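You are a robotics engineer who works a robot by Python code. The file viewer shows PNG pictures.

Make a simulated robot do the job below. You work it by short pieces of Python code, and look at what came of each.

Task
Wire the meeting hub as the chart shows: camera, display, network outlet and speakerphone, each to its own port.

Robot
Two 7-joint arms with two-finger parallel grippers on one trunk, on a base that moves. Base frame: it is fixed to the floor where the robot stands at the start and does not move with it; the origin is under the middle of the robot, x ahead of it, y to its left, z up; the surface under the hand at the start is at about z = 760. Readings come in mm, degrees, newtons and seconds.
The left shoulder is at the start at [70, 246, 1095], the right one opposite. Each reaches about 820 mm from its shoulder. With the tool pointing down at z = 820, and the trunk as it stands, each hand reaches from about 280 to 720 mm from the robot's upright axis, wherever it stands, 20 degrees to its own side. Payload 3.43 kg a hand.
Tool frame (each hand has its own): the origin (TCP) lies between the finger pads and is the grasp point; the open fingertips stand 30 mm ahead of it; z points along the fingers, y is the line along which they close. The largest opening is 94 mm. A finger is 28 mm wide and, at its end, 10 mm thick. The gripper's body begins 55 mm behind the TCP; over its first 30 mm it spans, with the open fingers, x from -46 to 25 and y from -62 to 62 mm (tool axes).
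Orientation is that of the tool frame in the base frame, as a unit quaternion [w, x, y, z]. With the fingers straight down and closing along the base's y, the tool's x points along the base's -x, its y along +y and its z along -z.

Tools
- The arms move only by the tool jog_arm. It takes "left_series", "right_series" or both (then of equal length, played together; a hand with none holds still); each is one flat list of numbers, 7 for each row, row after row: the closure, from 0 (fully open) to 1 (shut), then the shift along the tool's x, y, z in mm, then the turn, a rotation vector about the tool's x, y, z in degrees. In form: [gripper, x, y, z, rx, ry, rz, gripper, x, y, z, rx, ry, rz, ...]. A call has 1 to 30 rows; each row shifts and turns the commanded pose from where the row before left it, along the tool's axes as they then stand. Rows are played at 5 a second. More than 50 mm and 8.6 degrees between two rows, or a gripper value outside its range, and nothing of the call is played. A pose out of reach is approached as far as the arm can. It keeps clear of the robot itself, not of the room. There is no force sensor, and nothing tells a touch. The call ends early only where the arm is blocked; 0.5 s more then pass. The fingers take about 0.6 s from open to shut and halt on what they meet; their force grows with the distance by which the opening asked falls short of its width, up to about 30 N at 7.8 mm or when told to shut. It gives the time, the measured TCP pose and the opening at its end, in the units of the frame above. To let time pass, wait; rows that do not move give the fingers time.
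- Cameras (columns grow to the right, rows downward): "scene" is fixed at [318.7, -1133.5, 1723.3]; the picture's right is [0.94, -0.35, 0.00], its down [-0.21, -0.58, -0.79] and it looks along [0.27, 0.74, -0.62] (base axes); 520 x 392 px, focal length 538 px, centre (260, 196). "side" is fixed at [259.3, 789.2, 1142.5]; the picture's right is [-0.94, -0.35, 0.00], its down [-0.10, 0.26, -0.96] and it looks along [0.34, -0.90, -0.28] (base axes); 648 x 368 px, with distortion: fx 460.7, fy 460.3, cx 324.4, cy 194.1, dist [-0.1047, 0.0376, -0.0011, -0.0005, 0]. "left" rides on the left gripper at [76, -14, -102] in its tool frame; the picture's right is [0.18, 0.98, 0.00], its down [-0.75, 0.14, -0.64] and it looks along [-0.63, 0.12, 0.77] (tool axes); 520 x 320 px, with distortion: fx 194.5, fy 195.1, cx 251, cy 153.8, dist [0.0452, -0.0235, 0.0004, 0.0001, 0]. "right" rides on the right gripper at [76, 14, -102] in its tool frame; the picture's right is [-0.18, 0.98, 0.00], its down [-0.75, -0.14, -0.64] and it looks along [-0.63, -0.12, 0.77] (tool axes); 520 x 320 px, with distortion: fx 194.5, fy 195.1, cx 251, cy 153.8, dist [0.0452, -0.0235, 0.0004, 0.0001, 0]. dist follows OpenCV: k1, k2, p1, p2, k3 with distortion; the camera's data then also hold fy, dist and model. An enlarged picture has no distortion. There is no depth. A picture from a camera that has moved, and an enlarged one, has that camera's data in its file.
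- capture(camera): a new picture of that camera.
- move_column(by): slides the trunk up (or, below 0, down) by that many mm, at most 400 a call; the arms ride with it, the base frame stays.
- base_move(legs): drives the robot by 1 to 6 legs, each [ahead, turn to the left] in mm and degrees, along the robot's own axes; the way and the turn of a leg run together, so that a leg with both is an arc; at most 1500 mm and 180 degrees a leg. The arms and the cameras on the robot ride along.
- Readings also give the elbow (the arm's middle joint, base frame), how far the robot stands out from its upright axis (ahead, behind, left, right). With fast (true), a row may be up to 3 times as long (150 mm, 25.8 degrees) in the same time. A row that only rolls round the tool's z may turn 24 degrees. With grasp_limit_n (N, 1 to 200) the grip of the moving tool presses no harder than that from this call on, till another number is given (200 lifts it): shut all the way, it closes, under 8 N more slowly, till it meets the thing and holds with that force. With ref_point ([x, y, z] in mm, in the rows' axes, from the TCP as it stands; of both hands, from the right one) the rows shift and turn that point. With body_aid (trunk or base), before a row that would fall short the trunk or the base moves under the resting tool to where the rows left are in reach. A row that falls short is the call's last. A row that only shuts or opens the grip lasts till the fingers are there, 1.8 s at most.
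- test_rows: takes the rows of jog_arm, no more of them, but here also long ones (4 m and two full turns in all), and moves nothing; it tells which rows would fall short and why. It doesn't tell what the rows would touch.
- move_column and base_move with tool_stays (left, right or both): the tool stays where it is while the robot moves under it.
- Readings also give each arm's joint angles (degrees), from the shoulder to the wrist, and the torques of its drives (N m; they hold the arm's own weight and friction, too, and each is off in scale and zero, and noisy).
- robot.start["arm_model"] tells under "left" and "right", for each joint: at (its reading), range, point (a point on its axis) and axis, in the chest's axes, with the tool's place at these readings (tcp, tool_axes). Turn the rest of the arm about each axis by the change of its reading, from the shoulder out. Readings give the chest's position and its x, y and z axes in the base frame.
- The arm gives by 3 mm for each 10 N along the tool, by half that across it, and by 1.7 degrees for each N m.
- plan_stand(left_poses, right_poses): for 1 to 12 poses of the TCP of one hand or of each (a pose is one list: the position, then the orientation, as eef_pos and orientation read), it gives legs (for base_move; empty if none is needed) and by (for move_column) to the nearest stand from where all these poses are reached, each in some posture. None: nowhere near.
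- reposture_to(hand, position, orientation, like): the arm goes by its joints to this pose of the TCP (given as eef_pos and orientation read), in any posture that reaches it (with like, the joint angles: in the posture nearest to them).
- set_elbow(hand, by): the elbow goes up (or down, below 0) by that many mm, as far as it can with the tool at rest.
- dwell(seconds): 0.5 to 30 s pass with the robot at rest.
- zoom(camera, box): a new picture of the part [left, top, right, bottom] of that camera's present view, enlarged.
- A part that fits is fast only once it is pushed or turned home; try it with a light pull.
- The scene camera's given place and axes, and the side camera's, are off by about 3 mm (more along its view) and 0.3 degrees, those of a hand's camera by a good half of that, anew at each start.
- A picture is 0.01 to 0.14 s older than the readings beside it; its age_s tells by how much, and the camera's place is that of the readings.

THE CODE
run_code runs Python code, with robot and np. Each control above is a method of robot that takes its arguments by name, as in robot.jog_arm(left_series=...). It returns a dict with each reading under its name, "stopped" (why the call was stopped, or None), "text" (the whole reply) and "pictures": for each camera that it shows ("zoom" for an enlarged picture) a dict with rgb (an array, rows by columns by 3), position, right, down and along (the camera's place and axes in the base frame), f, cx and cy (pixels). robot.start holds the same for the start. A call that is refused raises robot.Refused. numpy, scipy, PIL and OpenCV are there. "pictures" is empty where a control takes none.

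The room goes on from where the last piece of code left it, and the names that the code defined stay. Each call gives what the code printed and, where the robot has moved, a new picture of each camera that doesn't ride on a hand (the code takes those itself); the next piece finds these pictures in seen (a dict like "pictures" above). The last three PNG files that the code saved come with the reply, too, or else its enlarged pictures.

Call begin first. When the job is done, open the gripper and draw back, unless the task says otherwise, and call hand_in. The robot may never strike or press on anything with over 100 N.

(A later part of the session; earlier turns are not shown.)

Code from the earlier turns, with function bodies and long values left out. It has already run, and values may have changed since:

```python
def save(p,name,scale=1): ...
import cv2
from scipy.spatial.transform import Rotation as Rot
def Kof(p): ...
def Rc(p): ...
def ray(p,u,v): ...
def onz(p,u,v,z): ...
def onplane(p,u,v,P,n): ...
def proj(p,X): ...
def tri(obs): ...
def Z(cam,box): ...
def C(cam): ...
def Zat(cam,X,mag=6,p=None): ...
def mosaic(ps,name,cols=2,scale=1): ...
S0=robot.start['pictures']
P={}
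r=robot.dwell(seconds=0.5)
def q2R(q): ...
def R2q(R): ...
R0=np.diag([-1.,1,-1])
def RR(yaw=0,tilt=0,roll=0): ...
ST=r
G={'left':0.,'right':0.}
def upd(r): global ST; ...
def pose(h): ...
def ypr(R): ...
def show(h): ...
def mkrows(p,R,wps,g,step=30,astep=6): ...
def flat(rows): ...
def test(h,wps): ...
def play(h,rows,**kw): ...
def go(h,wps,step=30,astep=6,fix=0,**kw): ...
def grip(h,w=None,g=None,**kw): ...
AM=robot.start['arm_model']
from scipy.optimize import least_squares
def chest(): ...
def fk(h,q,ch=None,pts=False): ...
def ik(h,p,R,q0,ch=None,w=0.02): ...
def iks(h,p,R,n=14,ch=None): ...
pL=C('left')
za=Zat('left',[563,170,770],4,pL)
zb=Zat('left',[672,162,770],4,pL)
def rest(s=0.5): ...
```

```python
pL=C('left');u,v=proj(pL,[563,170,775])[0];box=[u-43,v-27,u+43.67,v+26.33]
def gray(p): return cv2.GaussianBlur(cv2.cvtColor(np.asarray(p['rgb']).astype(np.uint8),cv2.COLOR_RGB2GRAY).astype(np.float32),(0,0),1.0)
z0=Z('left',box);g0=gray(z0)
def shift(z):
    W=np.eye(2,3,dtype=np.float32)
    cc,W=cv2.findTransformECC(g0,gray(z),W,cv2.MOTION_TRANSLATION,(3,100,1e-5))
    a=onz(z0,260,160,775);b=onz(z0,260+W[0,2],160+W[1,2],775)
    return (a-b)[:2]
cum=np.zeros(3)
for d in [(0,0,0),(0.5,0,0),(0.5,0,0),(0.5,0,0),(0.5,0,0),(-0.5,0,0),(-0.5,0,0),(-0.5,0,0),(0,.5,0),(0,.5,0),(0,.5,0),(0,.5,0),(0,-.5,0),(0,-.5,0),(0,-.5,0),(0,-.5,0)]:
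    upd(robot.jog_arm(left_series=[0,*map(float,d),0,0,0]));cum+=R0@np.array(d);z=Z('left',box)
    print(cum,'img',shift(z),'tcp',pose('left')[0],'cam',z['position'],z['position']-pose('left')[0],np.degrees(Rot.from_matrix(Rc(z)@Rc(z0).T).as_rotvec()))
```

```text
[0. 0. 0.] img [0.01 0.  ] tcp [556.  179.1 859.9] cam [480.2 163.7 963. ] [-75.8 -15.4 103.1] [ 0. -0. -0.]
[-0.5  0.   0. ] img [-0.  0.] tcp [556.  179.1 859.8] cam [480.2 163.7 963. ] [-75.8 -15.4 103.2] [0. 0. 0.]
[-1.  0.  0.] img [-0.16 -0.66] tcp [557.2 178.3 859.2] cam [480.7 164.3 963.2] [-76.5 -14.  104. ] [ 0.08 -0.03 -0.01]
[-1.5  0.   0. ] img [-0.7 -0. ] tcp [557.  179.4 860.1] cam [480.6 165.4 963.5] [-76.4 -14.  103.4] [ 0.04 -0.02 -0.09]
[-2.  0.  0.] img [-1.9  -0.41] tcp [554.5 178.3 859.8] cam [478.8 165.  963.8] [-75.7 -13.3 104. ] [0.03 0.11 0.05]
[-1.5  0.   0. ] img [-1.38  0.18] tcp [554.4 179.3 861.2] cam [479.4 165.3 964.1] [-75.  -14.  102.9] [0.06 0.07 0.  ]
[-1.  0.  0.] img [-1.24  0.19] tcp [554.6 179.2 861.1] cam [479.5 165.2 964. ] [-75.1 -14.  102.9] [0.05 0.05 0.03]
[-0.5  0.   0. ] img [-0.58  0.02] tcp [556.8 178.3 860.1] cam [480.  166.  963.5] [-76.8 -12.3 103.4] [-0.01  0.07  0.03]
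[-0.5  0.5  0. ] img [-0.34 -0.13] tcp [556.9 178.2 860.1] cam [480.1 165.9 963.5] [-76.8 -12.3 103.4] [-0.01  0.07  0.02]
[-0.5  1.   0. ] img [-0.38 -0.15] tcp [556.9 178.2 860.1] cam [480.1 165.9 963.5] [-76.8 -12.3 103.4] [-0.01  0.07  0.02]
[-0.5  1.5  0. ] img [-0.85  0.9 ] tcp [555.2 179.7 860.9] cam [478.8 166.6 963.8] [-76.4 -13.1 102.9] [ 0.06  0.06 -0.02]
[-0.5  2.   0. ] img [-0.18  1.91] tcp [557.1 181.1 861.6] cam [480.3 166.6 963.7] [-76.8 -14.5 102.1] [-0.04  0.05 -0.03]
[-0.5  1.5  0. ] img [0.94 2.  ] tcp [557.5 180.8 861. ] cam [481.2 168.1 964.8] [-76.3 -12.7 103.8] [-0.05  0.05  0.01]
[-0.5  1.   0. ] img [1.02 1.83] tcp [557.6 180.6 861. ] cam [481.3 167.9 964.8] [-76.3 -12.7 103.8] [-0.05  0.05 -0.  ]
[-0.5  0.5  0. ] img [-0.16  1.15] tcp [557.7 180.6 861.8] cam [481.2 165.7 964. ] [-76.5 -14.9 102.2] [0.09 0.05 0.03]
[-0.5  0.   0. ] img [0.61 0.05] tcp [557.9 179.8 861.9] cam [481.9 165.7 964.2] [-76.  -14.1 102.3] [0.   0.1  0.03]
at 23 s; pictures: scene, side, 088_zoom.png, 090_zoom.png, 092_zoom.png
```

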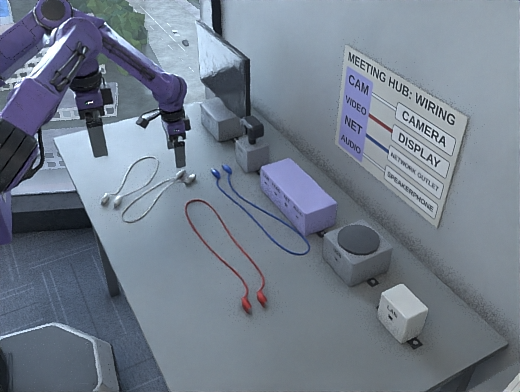

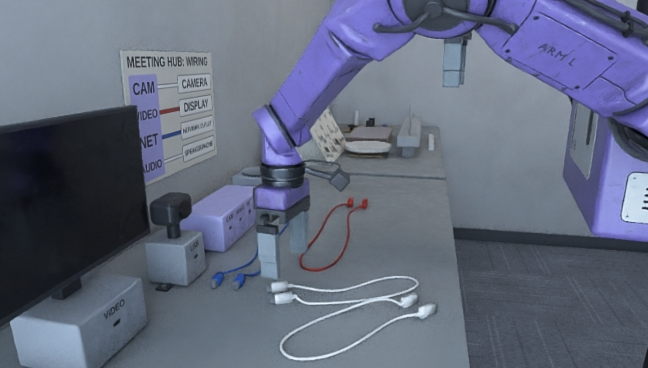

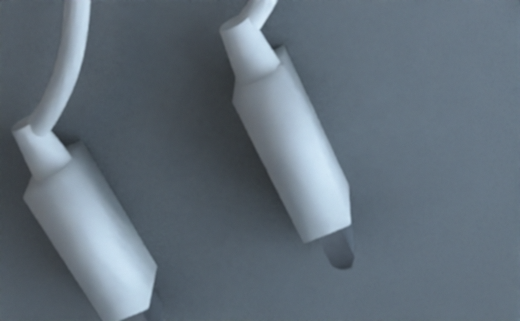

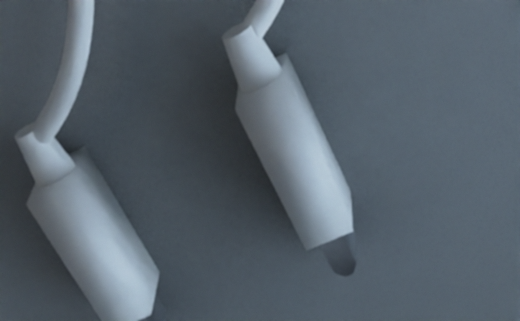

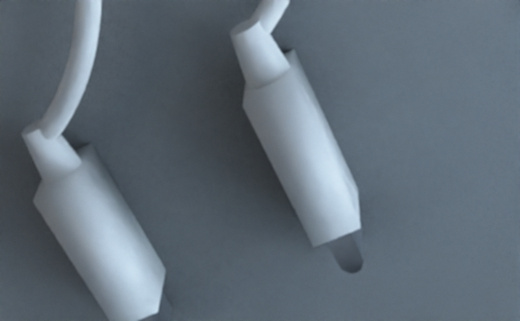

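```python
MC={h:R0.T@Rc(S0[h]) for h in ('left','right')}
TC={'left':np.array([76,-14,-102.]),'right':np.array([76,14,-102.])}
CMD={'left':(np.array([557.0,179.3,860.6]),R0.copy()),'right':(pose('right')[0],R0.copy())}
def campose(h,p=None):
    p=p or C(h);R=Rc(p)@MC[h].T
    return np.array(p['position'])-R@TC[h],R
def sync(h):
    p,R=campose(h);CMD[h]=((p+pose(h)[0])/2,R)
def show(h):
    p,R=campose(h);print(h,'cmd',CMD[h][0],ypr(CMD[h][1]),'| read',pose(h)[0],'cam',p,ypr(R),'w',ST[h+'_width'],'q',np.round(ST[h+'_joint angles']))
def test(h,wps):
    p,R=CMD[h]
    rows=mkrows(p,R,wps,G[h],step=200,astep=45)
    r=robot.test_rows(**{h+'_series':flat(rows)});
    return r['text']
def go(h,wps,step=30,astep=6,check=True,**kw):
    p,R=CMD[h]
    if check:
        t=test(h,wps)
        if 'every row is in reach' not in t: raise Exception(t)
    ok=play(h,mkrows(p,R,wps,G[h],step,astep),**kw)
    if ok: CMD[h]=(np.array(wps[-1][0],float),wps[-1][1].copy())
    else: sync(h)
    e=pose(h)[0]-wps[-1][0]
    if np.linalg.norm(e)>3: print('pos err',e)
    return ok
def mv(h,d,**kw): return go(h,[(CMD[h][0]+np.array(d,float),CMD[h][1])],**kw)
YAW=8.3
ex=np.array([np.cos(np.radians(YAW)),np.sin(np.radians(YAW)),0]);ey=np.array([-ex[1],ex[0],0]);ez=np.array([0,0,1.])
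V={}
go('left',[(P['camUSB']-70*ex+40*ez,RR(YAW,35))]);show('left');print(ST['left_orientation'])
pL=C('left');save(pL,'a.png',2);za=Zat('left',P['camUSB'],6,pL);V['cam1']=(pL,za)
go('left',[(P['VIDEO']-70*ex+40*ez+20*ey,RR(YAW,35))]);show('left')
pL=C('left');save(pL,'b.png',2);zz=[Zat('left',P[n],6,pL) for n in ('CAM','VIDEO','NET')];V['hub1']=(pL,zz)
mosaic([za]+zz,'c.png',2,1.3)
```

```text
left cmd [669.91 155.79 849.82] [ 8.3 35.   0. ] | read [670.8 153.5 851.4] cam [669.49 154.15 853.13] [ 8.21 34.93 -0.22] w 93.8 q [122.   0.  18.  82. -69. -27.  88.]
[0.3, -0.069, 0.951, 0.019]
left cmd [698.8  -34.74 848.49] [ 8.3 35.   0. ] | read [698.6 -33.5 848.1] cam [699.41 -34.86 849.5 ] [ 8.38 35.07 -0.31] w 93.8 q [101. -20.  30.  40. -51. -53.  82.]
at 27 s; pictures: scene, side, a.png, b.png, c.png
```

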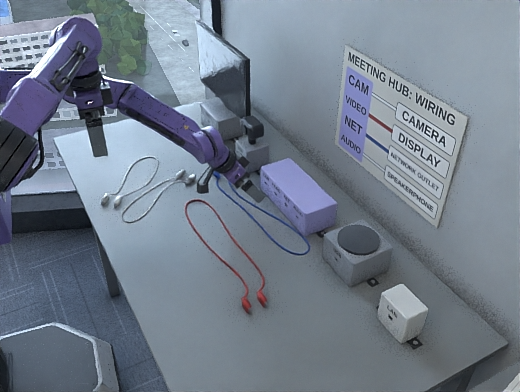

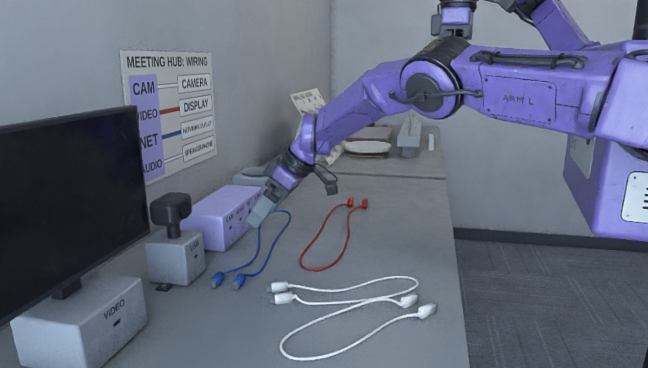

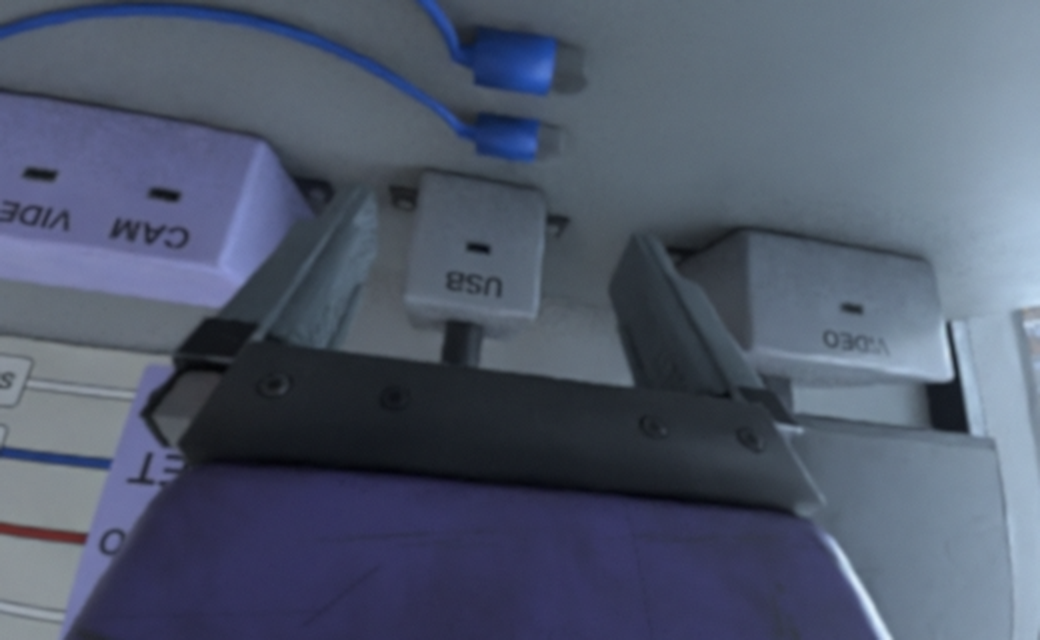

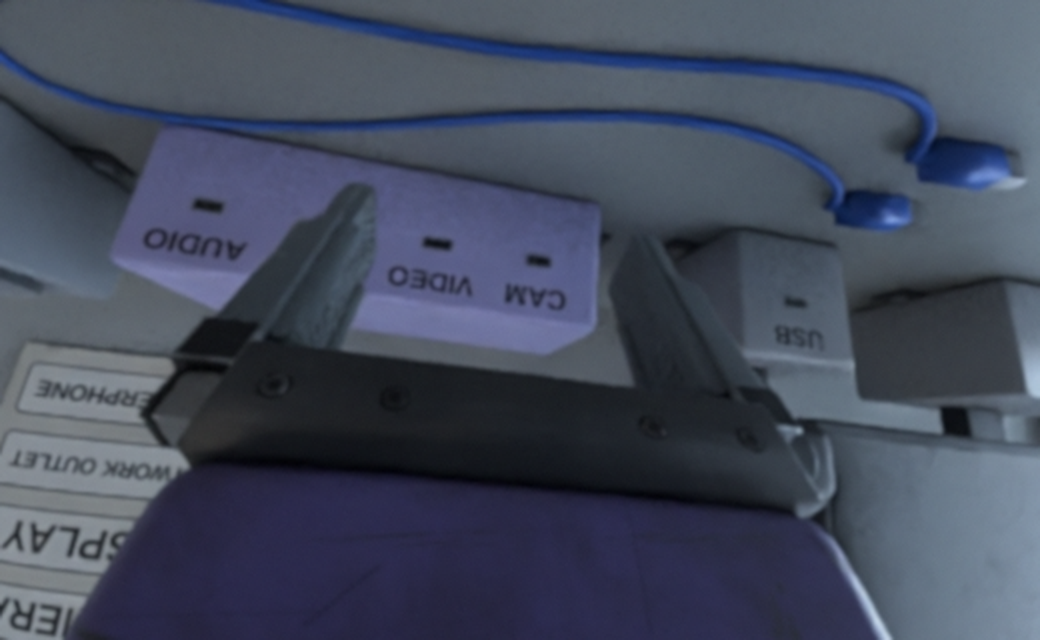

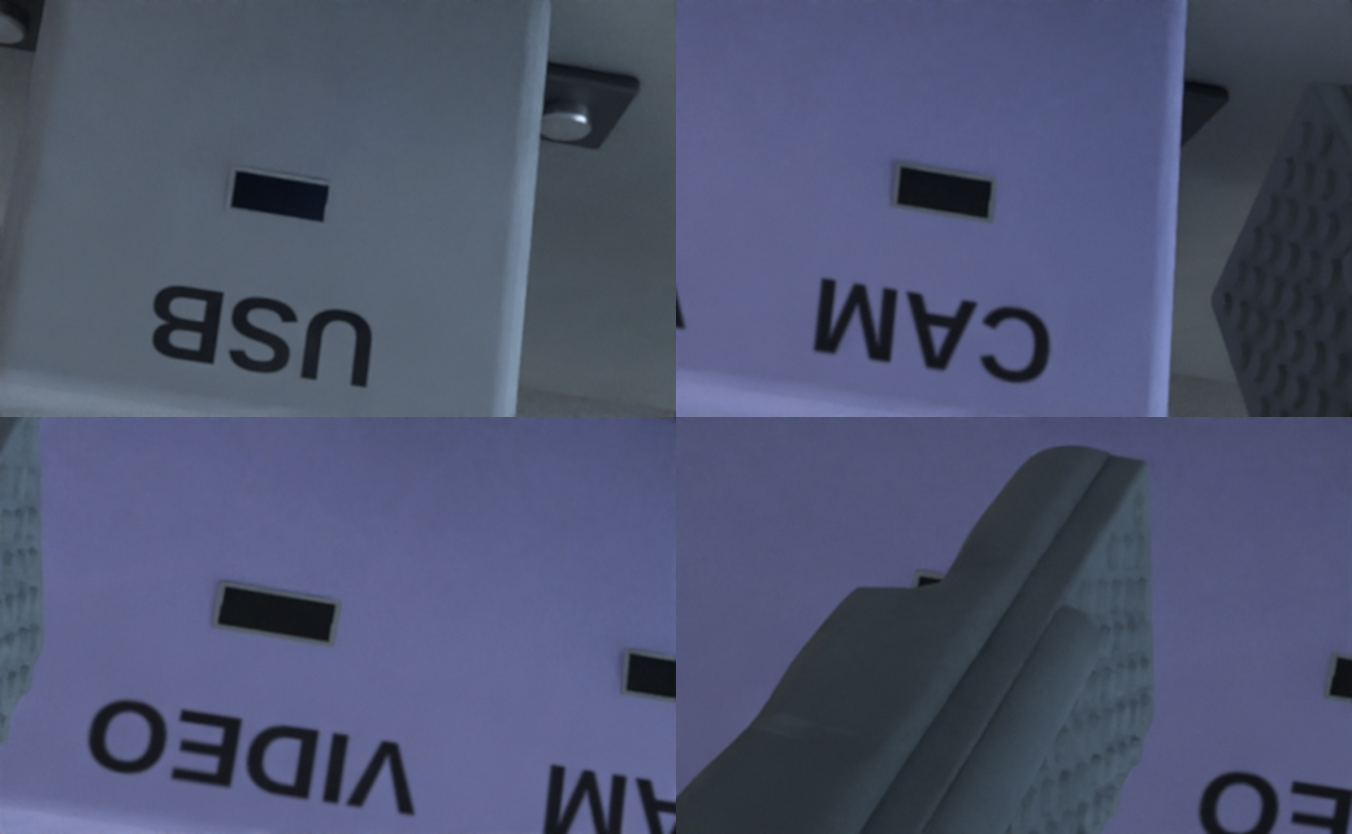

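```python
def rect(p,O,a,b,wa,wb,s=15):
    # picture of the plane through O, right=a, up=b
    A,B=np.meshgrid(np.arange(-wa*s,wa*s+1)/s,-np.arange(-wb*s,wb*s+1)/s)
    X=O+A[...,None]*a+B[...,None]*b
    uv=proj(p,X.reshape(-1,3)).reshape(A.shape+(2,)).astype(np.float32)
    return cv2.remap(np.asarray(p['rgb']).astype(np.uint8),uv[...,0]+PO,uv[...,1]+PO,cv2.INTER_CUBIC)
PO=np.float32(-0.5)
def findport(p,X,s=15,W=22):
    im=rect(p,X,-ey,ez,W,14,s);g=cv2.GaussianBlur(im.astype(np.float32).mean(2),(0,0),2)
    bg=np.median(g);lo=np.percentile(g,1.0);m=(g<(bg+lo)/2).astype(np.uint8)
    n,lab,st,ce=cv2.connectedComponentsWithStats(m)
    best=None
    for i in range(1,n):
        x,y,w,h,a=st[i]
        if a>35*s*s and a/(w*h)>0.8 and w<20*s and h<14*s and x>0 and y>0 and x+w<g.shape[1] and y+h<g.shape[0]:
            if best is None or a>st[best][4]: best=i
    if best is None: return None,im
    ys,xs=np.nonzero(lab==best)
    Y=X-ey*(xs.mean()/s-W)+ez*(14-ys.mean()/s)
    return dict(X=Y,uv=proj(p,Y)[0],w=xs.std()*12**.5/s,h=ys.std()*12**.5/s),im
OBS=[]
def obsport(cam,names,pf=None,pr=True):
    pf=pf or C(cam);ims=[]
    for n in names:
        z=Zat(cam,P[n],6,pf);d,im=findport(z,P[n]);ims.append(im)
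        if d:
            OBS.append((cam,n,{k:v for k,v in z.items() if k!='rgb'},d['uv']))
            if pr: print(cam,n,d['X'],'%.1f x %.1f'%(d['w'],d['h']))
        else: print(cam,n,'none')
    return ims
ims=obsport('left',['AUDIO','VIDEO','CAM','camUSB'])
ims+=obsport('scene',['CAM','VIDEO','NET','AUDIO','camUSB','spk','lan','disp'])
ims+=obsport('side',['CAM','camUSB','disp'])
mosaic(ims,'a.png',4,0.5)
```

```text
left AUDIO [ 788.36 -159.82  808.17] 13.0 x 5.6
left VIDEO [772.09 -52.23 808.39] 14.8 x 5.6
left CAM [764.22   1.4  808.45] 12.9 x 5.5
left camUSB none
scene CAM [762.4   13.85 804.67] 13.6 x 6.0
scene VIDEO [770.64 -42.29 804.64] 15.8 x 6.1
scene NET [779.06 -98.   804.27] 13.4 x 9.3
scene AUDIO [ 787.47 -153.68  803.59] 13.5 x 5.9
scene camUSB none
scene spk [ 810.23 -334.63  808.75] 13.1 x 5.6
scene lan [ 839.08 -533.6   808.81] 13.4 x 9.7
scene disp none
side CAM [762.41  13.81 811.08] 13.3 x 5.7
side camUSB [738.84 168.21 811.76] 12.8 x 5.5
side disp [709.46 389.52 808.98] 14.9 x 5.5
at 27 s; pictures: a.png
```

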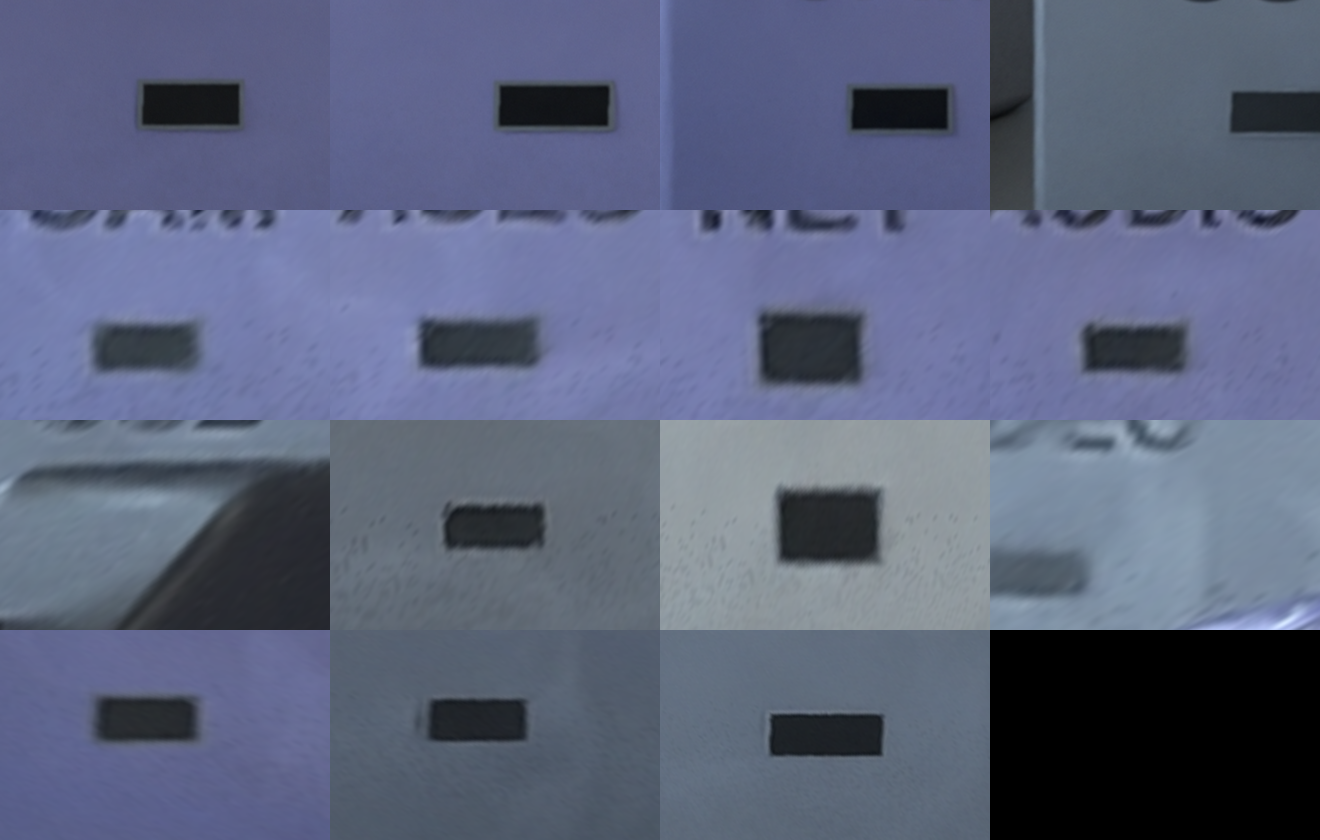

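```python
def upP():
    for n in P:
        ob=[(p,*uv) for c,m,p,uv in OBS if m==n and c in('left','right')]
        if len(ob)>=2:
            ds=np.array([ray(*o)[1] for o in ob])
            if (ds@ds.T).min()<0.95:
                X,e=tri(ob);P[n]=X;print(n,X,e.round(1))
d,_=findport(V['cam1'][1],P['camUSB']);print(d)
for n in ['CAM','VIDEO','NET','AUDIO','camUSB']: P[n]=P[n]+np.array([7,-5,-2.])
P['disp']=P['disp']+np.array([4,-12,-3.])
ims=[]
for pos,R,names in [((660,0,850),RR(0,30),['AUDIO','NET','CAM','camUSB']),((650,90,830),RR(-20,35),['VIDEO','CAM','camUSB']),((650,110,850),RR(25,30),['CAM','VIDEO','camUSB','disp']),((640,260,850),RR(0,35),['camUSB','disp','CAM']),((635,360,840),RR(10,35),['camUSB','disp']),((620,400,880),RR(-15,20),['camUSB','disp'])]:
    go('left',[(np.array(pos,float),R)]);rest()
    ims+=obsport('left',names)
mosaic(ims,'a.png',4,0.5);upP()
```

```text
{'X': array([740.32, 158.01, 809.55]), 'uv': array([215.19, 151.16]), 'w': np.float64(12.663496722244936), 'h': np.float64(5.35171721830408)}
left AUDIO [ 794.93 -161.84  804.84] 13.4 x 5.8
left NET none
left CAM [770.05   4.38 805.42] 13.3 x 5.7
left camUSB [746.67 157.48 806.17] 13.0 x 5.5
left VIDEO none
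left CAM [769.81   6.04 805.12] 13.3 x 5.7
left camUSB none
left CAM [769.92   5.31 805.45] 13.3 x 5.8
left VIDEO [778.07 -50.19 805.39] 15.2 x 5.6
left camUSB [746.44 159.05 806.21] 13.0 x 5.5
left disp none
pos err [-3.  -0.4 -1.6]
left camUSB none
left disp none
left CAM [769.8    6.1  805.43] 13.3 x 5.8
left camUSB [746.15 161.08 805.88] 13.0 x 5.4
left disp [712.07 387.01 806.75] 14.8 x 5.5
left camUSB [746.01 161.98 807.8 ] 12.9 x 5.5
left disp [712.06 387.05 809.09] 14.7 x 5.4
CAM [772.03   4.6  804.66] [0.4 0.1 0.4 0.3 0.5]
VIDEO [781.36 -51.56 804.24] [0.2 0.2]
camUSB [748.37 159.45 805.53] [0.5 0.6 0.4 0.7]
disp [714.31 387.15 806.63] [0.8 0.8]
at 40 s; pictures: scene, side, a.png
```

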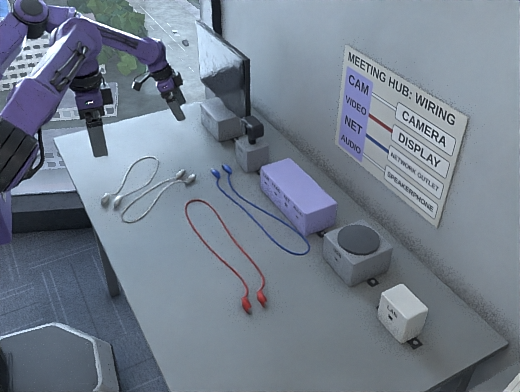

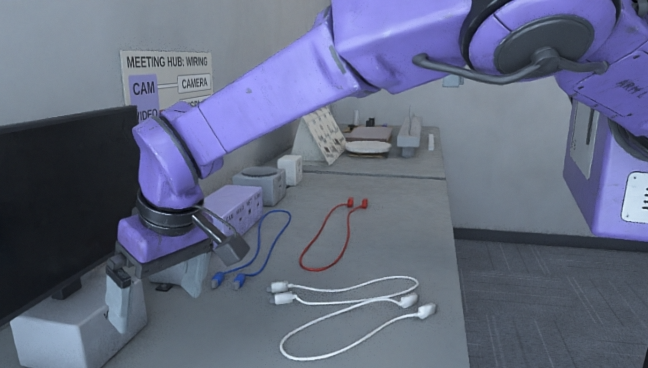

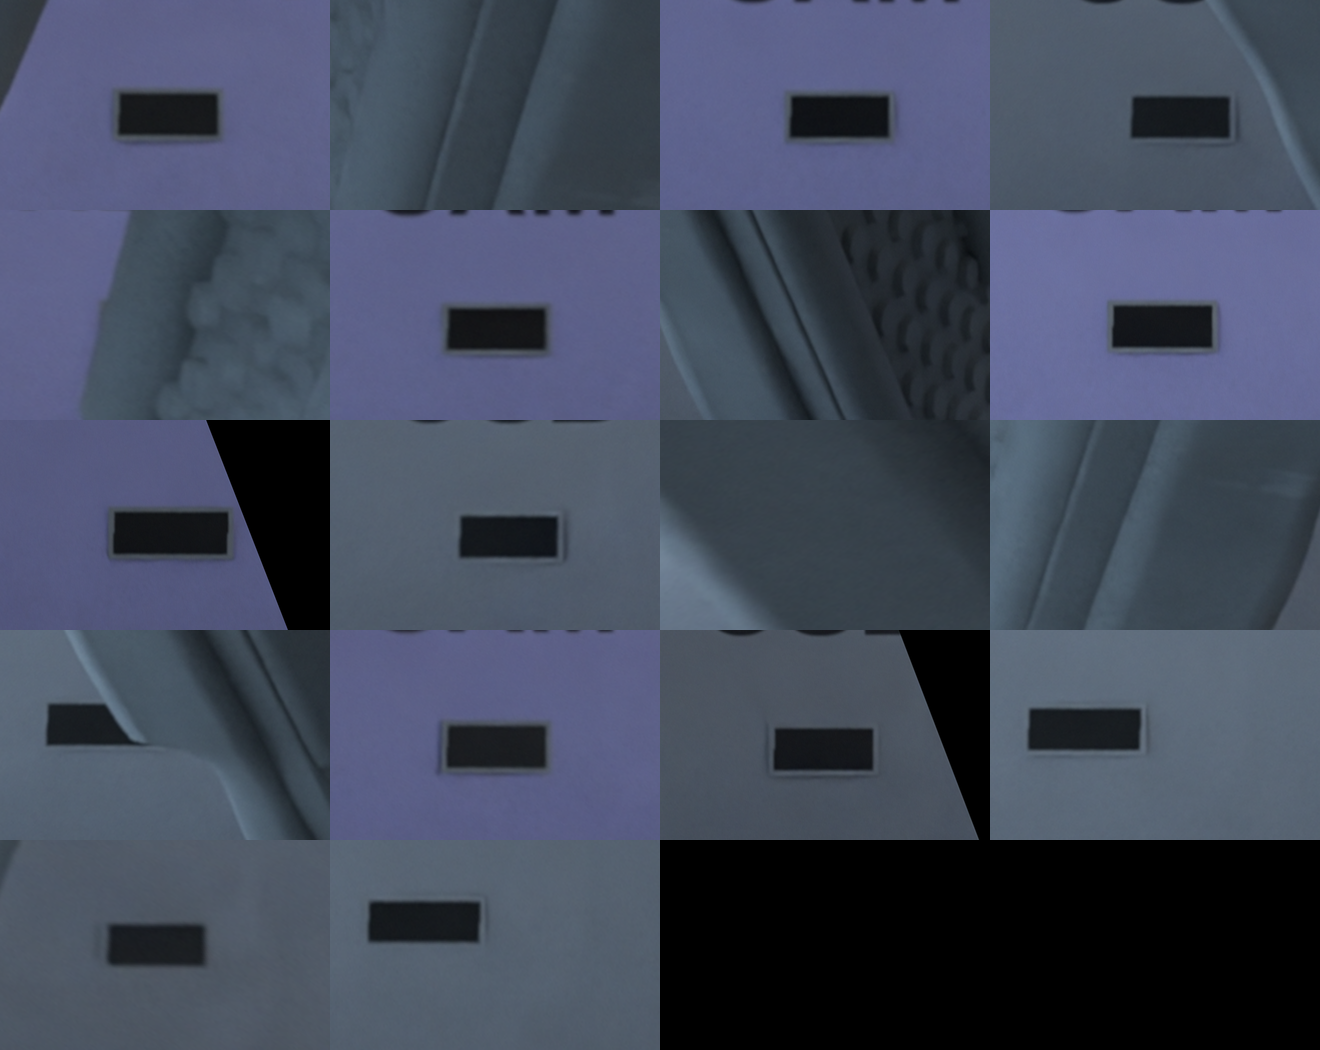

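```python
YAW=8.6
ex=np.array([np.cos(np.radians(YAW)),np.sin(np.radians(YAW)),0]);ey=np.array([-ex[1],ex[0],0])
def fw(yaw): return np.array([np.cos(np.radians(yaw)),np.sin(np.radians(yaw)),0])
def viewpose(X,yaw,tilt=0,h=60,back=35):
    return (np.array([X[0],X[1],760+h])-back*fw(yaw),RR(yaw,tilt))
W3=np.array([561,186,769.]);W4=np.array([580,152,769.])
vs=[]
go('left',[(np.array([580,250,900.]),RR(0,10))])
for yaw,tilt,back in [(-60,20,40),(25,0,-20),(70,20,40)]:
    go('left',[viewpose(W3,yaw,tilt,70,back)]);rest()
    vs.append(Zat('left',W3,5))
mosaic(vs,'a.png',2,1.5);show('left')
```

```text
pos err [-2.8 -1.4 -3.1]
left cmd [547.32 148.41 830.  ] [70. 20.  0.] | read [548.1 148.6 830.7] cam [547.48 148.36 830.81] [69.8  19.95 -0.2 ] w 93.8 q [129. -14.  13.  88. -20. -51. 127.]
at 51 s; pictures: scene, side, a.png
```

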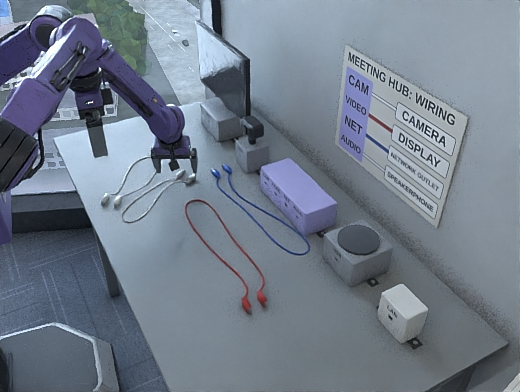

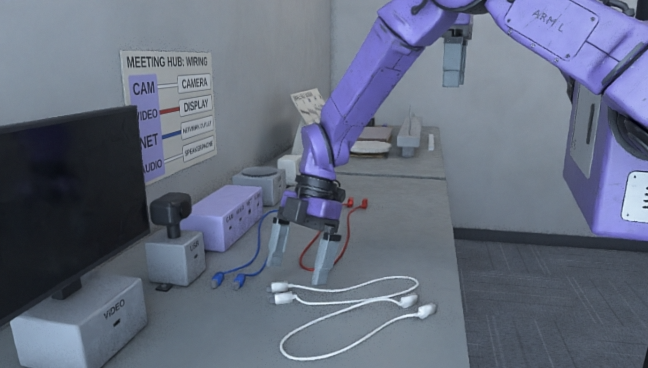

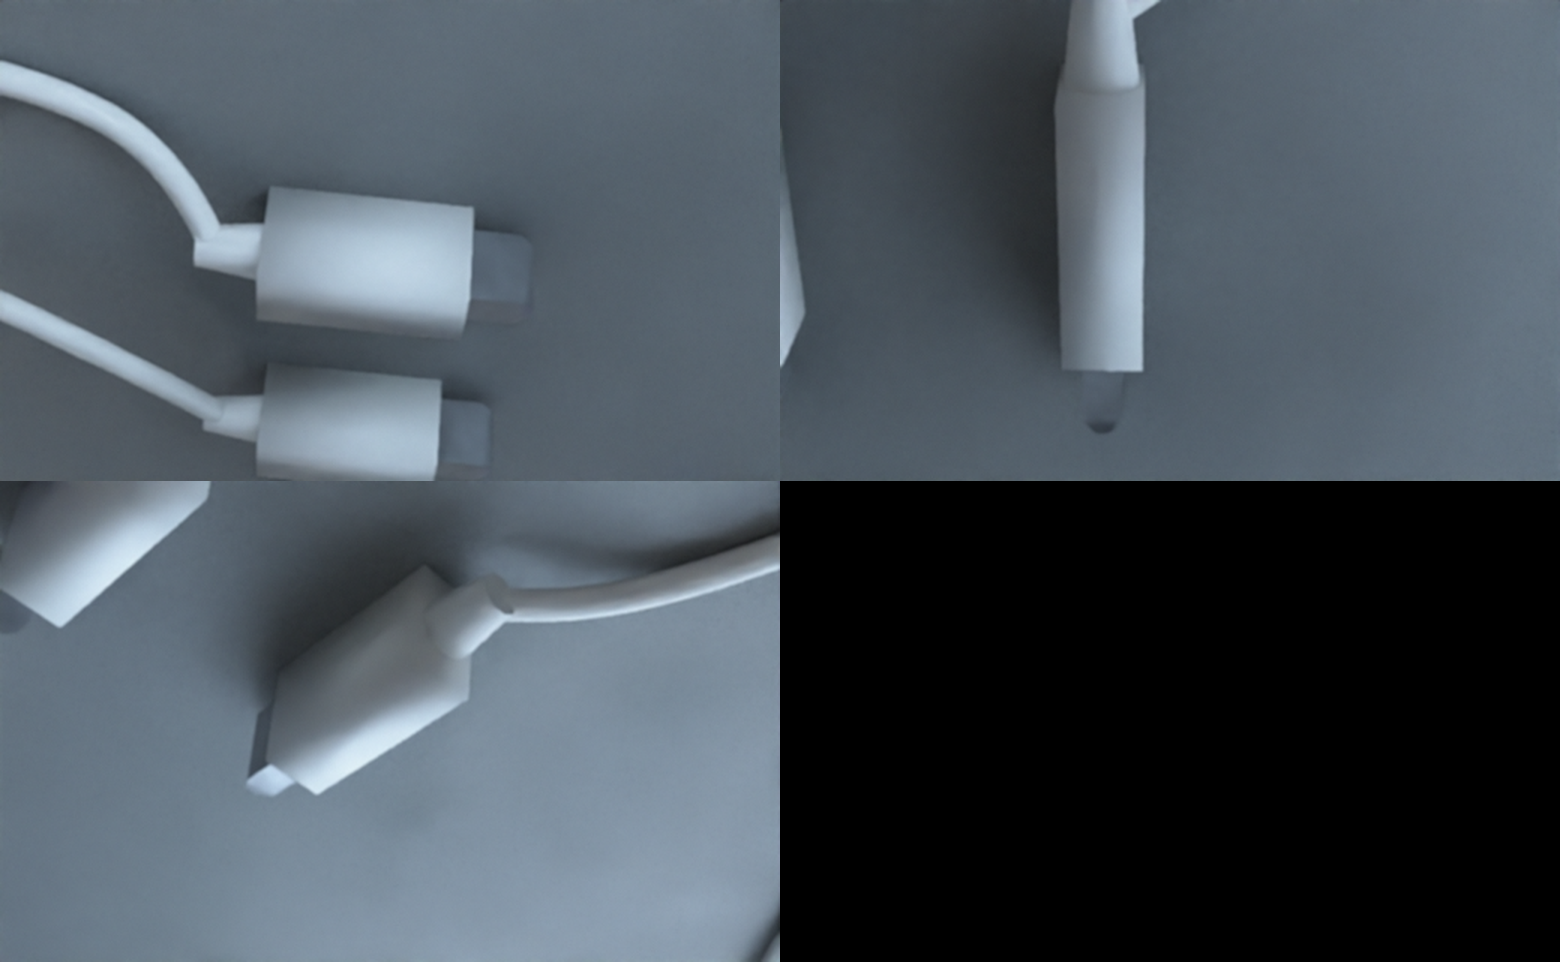

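```python
def PR(yaw,roll=0,pitch=0):
    # plug frame: x along the axis, y wide, z thin; roll 0 = flat
    return Rot.from_euler('ZYX',[yaw,-pitch,roll],degrees=True).as_matrix()
# on edge: roll 90 => y up, z to the right
pts=[(0,(-1,-1,-1),270,187),(0,(0,-1,-1),473,207),(0,(0,1,-1),470,300),(0,(0,1,1),462,338),(0,(-1,1,1),257,319),
(1,(0,1,1),283,370),(1,(0,1,-1),363,371),(1,(-1,1,1),275,107),(1,(-1,-1,1),281,68),(1,(-1,-1,-1),363,66),
(2,(-1,-1,1),425,84),(2,(0,-1,1),280,195),(2,(0,1,1),267,278),(2,(0,1,-1),317,314),(2,(-1,1,-1),469,216)]
def f(x):
    o=x[:3];R=PR(*x[3:6]);L,W,T=x[6:9];r=[]
    for i,c,u,v in pts:
        X=o+R@(np.array(c)*[L,W/2,T/2])+x[9+3*i:12+3*i]
        r+=list(proj(vs[i],X)[0]-np.array([u,v])/1.5)
    return np.r_[r,x[9:]*1.5]
s=least_squares(f,np.r_[573,192,769,25,90,0,28,18,10,np.zeros(9)]);print(s.x,s.fun.round(1))
xW=s.x;R=PR(*xW[3:6])
for u,v in [(531,245),(528,303),(477,231),(471,300)]:
    X=onplane(vs[0],u/1.5,v/1.5,xW[:3]+xW[9:12]-2.25*R[:,2],R[:,2]);print(R.T@(X-xW[:3]-xW[9:12]))
```

```text
[574.23 187.38 768.48  35.68  90.77   0.26  27.91  15.47   8.9   -0.58   0.02  -0.3    1.02  -0.28   0.06  -0.44   0.25   0.24] [-0.2  0.2  0.8  0.9 -0.4 -1.2 -0.1  0.6  0.2 -0.3  0.3  0.4 -0.4 -0.2 -0.6 -0.   0.6 -0.8  0.5  0.5 -0.2  0.3  0.3 -1.3 -0.3  1.3  0.6 -0.2 -0.5 -0.4 -0.9
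  0.  -0.5  1.5 -0.4  0.1 -0.7  0.4  0.4]
[ 8.23 -4.22 -2.25]
[ 8.03  5.8  -2.25]
[ 0.74 -5.72 -2.25]
[ 0.41  6.25 -2.25]
at 51 s; pictures: none, as the robot has not moved
```

```python
from scipy.ndimage import map_coordinates
from scipy.optimize import minimize
ZT=760.5
DIM={'w':[28,16,9,8,12,4.5],'b':[28,18,12,12,11.7,8],'r':[28,20,10,9,14,4.5]}
CORN=np.array([[a,b,c] for a in(-1,0) for b in(-.5,.5) for c in(-.5,.5)])
EDG=[(i,j) for i in range(8) for j in range(i+1,8) if np.sum(CORN[i]!=CORN[j])==1]
def pj(p,X):
    if 'dist' in p: return proj(p,X)
    c=(np.atleast_2d(X)-p['position'])@(p['_R'] if '_R' in p else p.setdefault('_R',Rc(p)))
    return c[:,:2]/c[:,2:]*p['f']+[p['cx'],p['cy']]
def corners(x,D): return x[:3]+(CORN*D[:3])@PR(*x[3:6]).T
def tipc(x,D): return x[:3]+((CORN+[1,0,0])*D[3:6])@PR(*x[3:6]).T
def feat(p,k):
    im=np.asarray(p['rgb']).astype(np.float32)+8
    s=im.sum(2)
    if k=='b': m=(im[...,2]-im[...,0])/s
    elif k=='r': m=(im[...,0]-im[...,1])/s
    else: m=np.log(s)
    return m
def hulls(p,x,D,n=14):
    Cn=corners(x,D);uv=pj(p,Cn);h=cv2.convexHull(uv.astype(np.float32),returnPoints=False)[:,0]
    cen=uv.mean(0);out=[]
    for i,j in zip(h,np.roll(h,-1)):
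        e=uv[j]-uv[i];L=np.linalg.norm(e)
        if L<3: continue
        nn=np.array([e[1],-e[0]])/L
        if nn@(uv[i]-cen)<0: nn=-nn
        k=max(2,int(L/5))
        for t in (np.arange(k)+.5)/k: out.append((i,j,t,*nn))
    o=np.array(out);return o[:,0].astype(int),o[:,1].astype(int),o[:,2:3],o[:,3:5],uv
def samp(m,uv): return map_coordinates(m,[uv[...,1]-.5,uv[...,0]-.5],order=1,mode='nearest')
def coarse(ps,k,x,rng=12,yr=24):
    D=DIM[k];best=(-1e9,None)
    ms=[cv2.GaussianBlur(feat(p,k),(0,0),2.5) for p in ps]
    g=np.arange(-rng,rng+.1,1.0);DX=np.array([[a,b,0] for a in g for b in g])
    for dy in np.arange(-yr,yr+1,4):
        y=x.copy();y[3]+=dy
        y[:3]=x[:3]+D[0]/2*(fw(y[3])-fw(x[3]))
        tot=np.zeros(len(DX))
        for p,m in zip(ps,ms):
            i,j,t,nn,uv=hulls(p,y,D);Cn=corners(y,D);X=Cn[i]*(1-t)+Cn[j]*t
            U=pj(p,(X[None]+DX[:,None]).reshape(-1,3)).reshape(len(DX),-1,2)
            sc=p['f']/np.linalg.norm(y[:3]-p['position'])*1.0
            d=samp(m,U-nn*sc)-samp(m,U+nn*sc)
            tot+=np.tanh(d/(0.3 if k=='w' else 0.12)).mean(1)
        b=tot.argmax()
        if tot[b]>best[0]: best=(tot[b],np.r_[y[:3]+DX[b],y[3:]])
    return best[1]
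def refine(ps,k,x,free=(0,1,3),dims=False,its=(1.6,1.2,0.8,0.5),prior=None,offs=False):
    D=np.array(DIM[k],float);x=np.array(x,float);free=list(free)
    ms=[cv2.GaussianBlur(feat(p,k),(0,0),1.0) for p in ps];off=np.zeros((len(ps),3))
    for rg in its:
        M=[]
        for q,(p,m) in enumerate(zip(ps,ms)):
            y=x.copy();y[:3]+=off[q]
            i,j,t,nn,uv=hulls(p,y,D);U=uv[i]*(1-t)+uv[j]*t
            sc=p['f']/np.linalg.norm(x[:3]-p['position']);ss=np.arange(-rg*sc,rg*sc+.1,.25)
            Q=U[:,None]+nn[:,None]*ss[None,:,None]
            gr=samp(m,Q-nn[:,None]*.75)-samp(m,Q+nn[:,None]*.75)
            b=gr.argmax(1);w=gr.max(1);ok=(b>0)&(b<len(ss)-1)&(w>0.3*np.median(w))&(w>0)
            H,Wd=m.shape;ok&=(U[:,0]>3)&(U[:,1]>3)&(U[:,0]<Wd-3)&(U[:,1]<H-3)
            M.append((i[ok],j[ok],t[ok],nn[ok],Q[np.arange(len(b)),b][ok],sc))
        def un(v):
            y=x.copy();y[free]=v[:len(free)];E=D.copy();n=len(free)
            if dims: E[:3]=v[n:n+3];n+=3
            return y,E,(v[n:].reshape(-1,3) if offs else off)
        def f(v):
            y,E,o=un(v);r=[]
            for q,(p,(i,j,t,nn,T,sc)) in enumerate(zip(ps,M)):
                uv=pj(p,corners(y,E)+o[q]);r.append(((uv[i]*(1-t)+uv[j]*t-T)*nn).sum(1)/sc)
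            if offs: r.append(o.ravel()*0.1)
            return np.concatenate(r)
        v0=np.r_[x[free],D[:3] if dims else [],off.ravel() if offs else []]
        s=least_squares(f,v0,loss='cauchy',f_scale=0.15);x,D,off=un(s.x)
    return (x,D,np.median(np.abs(s.fun)),off)
def over(p,x,k,D=None,scale=1.5,extra=()):
    D=DIM[k] if D is None else D
    im=cv2.resize(np.asarray(p['rgb']).astype(np.uint8),None,fx=scale,fy=scale,interpolation=cv2.INTER_CUBIC)
    for Cn,col in((corners(x,D),(0,255,0)),(tipc(x,D),(255,255,0))):
        uv=pj(p,Cn)*scale-.5
        for i,j in EDG: cv2.line(im,tuple((uv[i]*16).astype(int).tolist()),tuple((uv[j]*16).astype(int).tolist()),col,1,cv2.LINE_AA,4)
    for X in extra:
        u=pj(p,X)[0]*scale-.5;cv2.drawMarker(im,tuple(np.round(u).astype(int).tolist()),(255,0,255),cv2.MARKER_CROSS,12,1)
    return im
x=coarse(vs,'w',np.array([570,190,768.5,28,90,0.]));print(x)
print(refine(vs,'w',x,free=range(6),dims=True,offs=True))
B1=np.array([662,160,769.]);B2=np.array([701,162,769.])
vb=[]
for yaw,tilt,back in [(85,0,0),(50,15,30),(0,10,40)]:
    go('left',[viewpose(B1,yaw,tilt,70,back)]);rest()
    vb.append(Zat('left',B1,5))
x=coarse(vb,'b',np.array([662,174,769,85,90,0.]));print(x)
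x,D,e,off=refine(vb,'b',x,free=range(6),dims=True,offs=True,its=(2.5,2,1.5,1,.6));print(x,D,e,off)
mosaic([over(p,x+np.r_[o,0,0,0],'b',D) for p,o in zip(vb,off)],'a.png',2)
```

```text
[573.96 187.66 768.5   36.    90.     0.  ]
(array([574.17, 187.4 , 768.65,  35.25,  90.48,  -0.02]), array([27.97, 15.81,  9.08,  8.  , 12.  ,  4.5 ]), np.float64(0.032470337784659194), array([[-0.54,  0.06, -0.32],
       [ 0.84, -0.57,  0.61],
       [-0.16,  0.47, -0.22]]))
[660.16 161.58 769.   105.    90.     0.  ]
[660.74 161.53 768.42 103.7   89.65   0.12] [27.76 13.71 11.88 12.   11.7   8.  ] 0.0477638859944228 [[ 0.49 -0.3  -0.59]
 [-0.29  0.66  0.35]
 [-0.17 -0.27  0.18]]
at 59 s; pictures: scene, side, a.png
```

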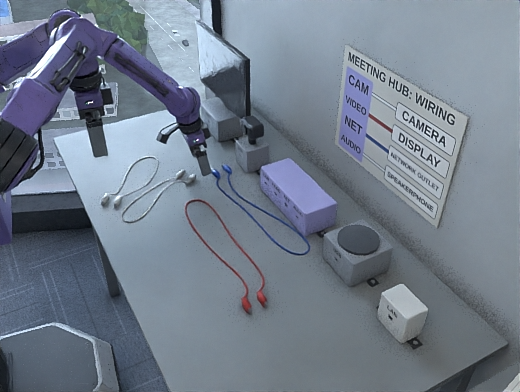

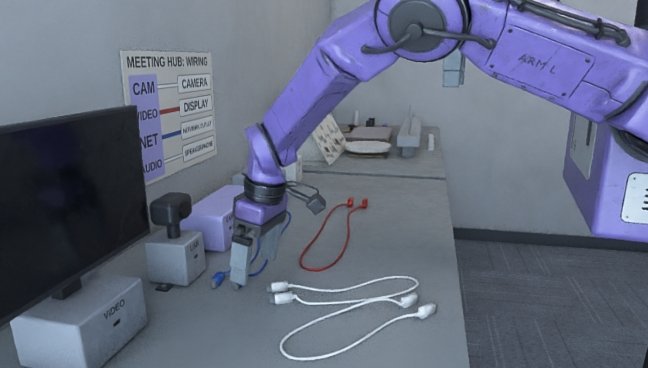

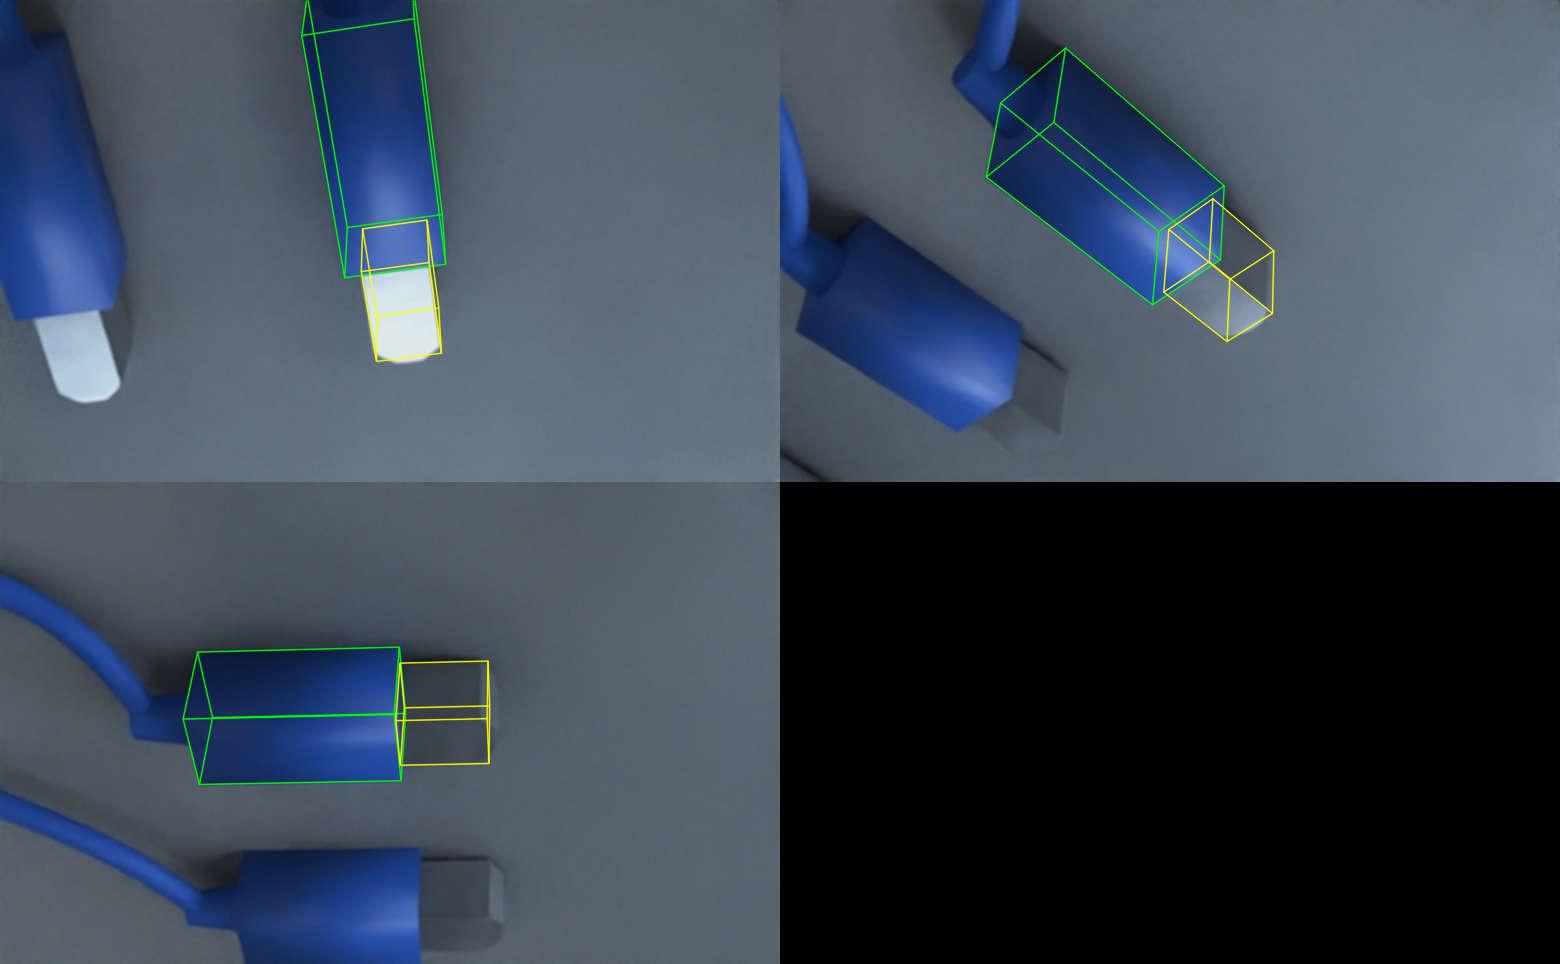

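```python
ZT=761.0
DIM['b']=[28,14,12,13,11.7,8]
xB1=x.copy()
def lf(yaw): return fw(yaw+90)
def tipplan(x,k,side,w=36,hyaw=None,drop=3.0,endang=58):
    # side=+1: tip toward the plug's left
    L,W,T=DIM[k][:3];d=side*lf(x[3]);c=x[:3]-fw(x[3])*L/2;c[2]=ZT
    piv=c+d*T/2;R=RR(x[3] if hyaw is None else hyaw,0)
    def tcp(a,b): return piv+d*(a+w/2)+ez*(b+30)
    a0,b0=-T,W-drop;pts=[tcp(a0-4,b0)]
    for an in np.radians(np.linspace(0,endang,9)):
        pts.append(tcp(a0*np.cos(an)+b0*np.sin(an),min(-a0*np.sin(an)+b0*np.cos(an),99)))
    return pts,R
pts,R=tipplan(xB1,'b',1)
grip('left',36);print(ST['left_width'])
go('left',[(pts[0]+40*ez,R)]);go('left',[(pts[0],R)],step=10);rest();show('left')
z1=Zat('left',xB1[:3]-14*fw(xB1[3]),4);z2=Zat('side',xB1[:3],6)
mosaic([z1,z2],'a.png',2,1.3)
```

```text
36.2
left cmd [656.29 146.03 802.  ] [103.7  -0.    0. ] | read [654.6 145.3 803.5] cam [655.23 146.41 805.05] [103.56   0.03  -0.39] w 36.2 q [104.  -4.  14.  44.   5. -71. 138.]
at 66 s; pictures: scene, side, a.png
```

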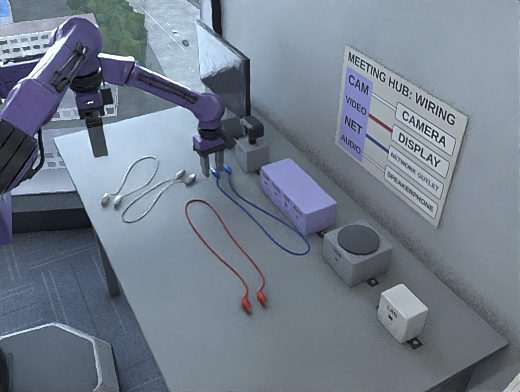

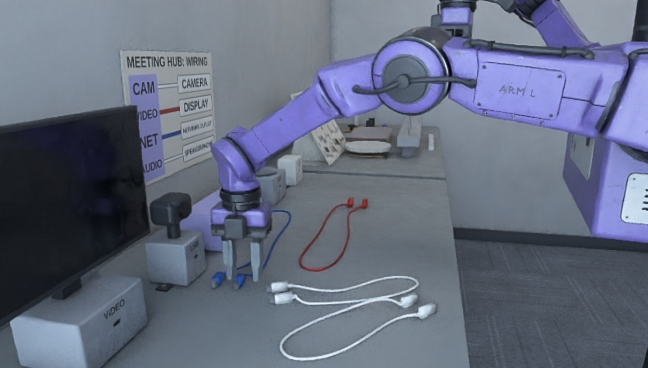

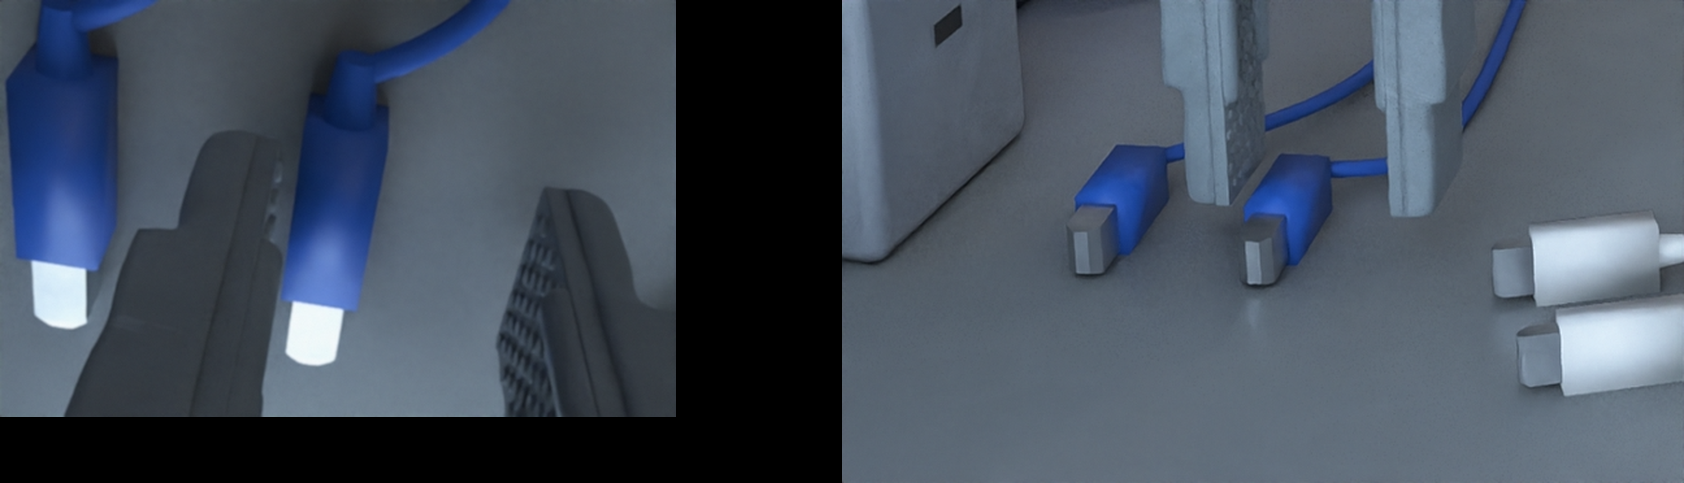

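```python
mv('left',[-40,0,70]);grip('left',g=0);rest()
def tool2w(h,p,X):
    o,R=campose(h,p);return o+np.atleast_2d(X)@R.T
FZ={}
def fingershots(h):
    pf=C(h);w=ST[h+'_width']/2;out=[];ims=[]
    for sy in(-1,1):
        Xs=tool2w(h,pf,[[14,sy*w,30],[-14,sy*w,30]])
        z=Zat(h,Xs.mean(0),6,pf);out.append(z)
        im=cv2.resize(np.asarray(z['rgb']).astype(np.uint8),None,fx=2,fy=2,interpolation=cv2.INTER_CUBIC)
        im=np.clip(im*1.6,0,255).astype(np.uint8)
        for u in pj(z,Xs)*2: cv2.drawMarker(im,tuple(np.round(u).astype(int).tolist()),(255,0,255),cv2.MARKER_CROSS,12,1)
        print(pj(z,Xs)*2)
        ims.append(im)
    FZ[h]=(out,w);return ims
mosaic(fingershots('left'),'a.png',1)
mosaic(fingershots('right'),'b.png',1)
```

```text
[[512.83 104.72]
 [520.91 512.57]]
[[606.23 135.12]
 [450.09 486.67]]
[[433.71 135.78]
 [591.03 487.12]]
[[527.19 103.71]
 [519.77 511.62]]
at 68 s; pictures: scene, side, a.png, b.png
```

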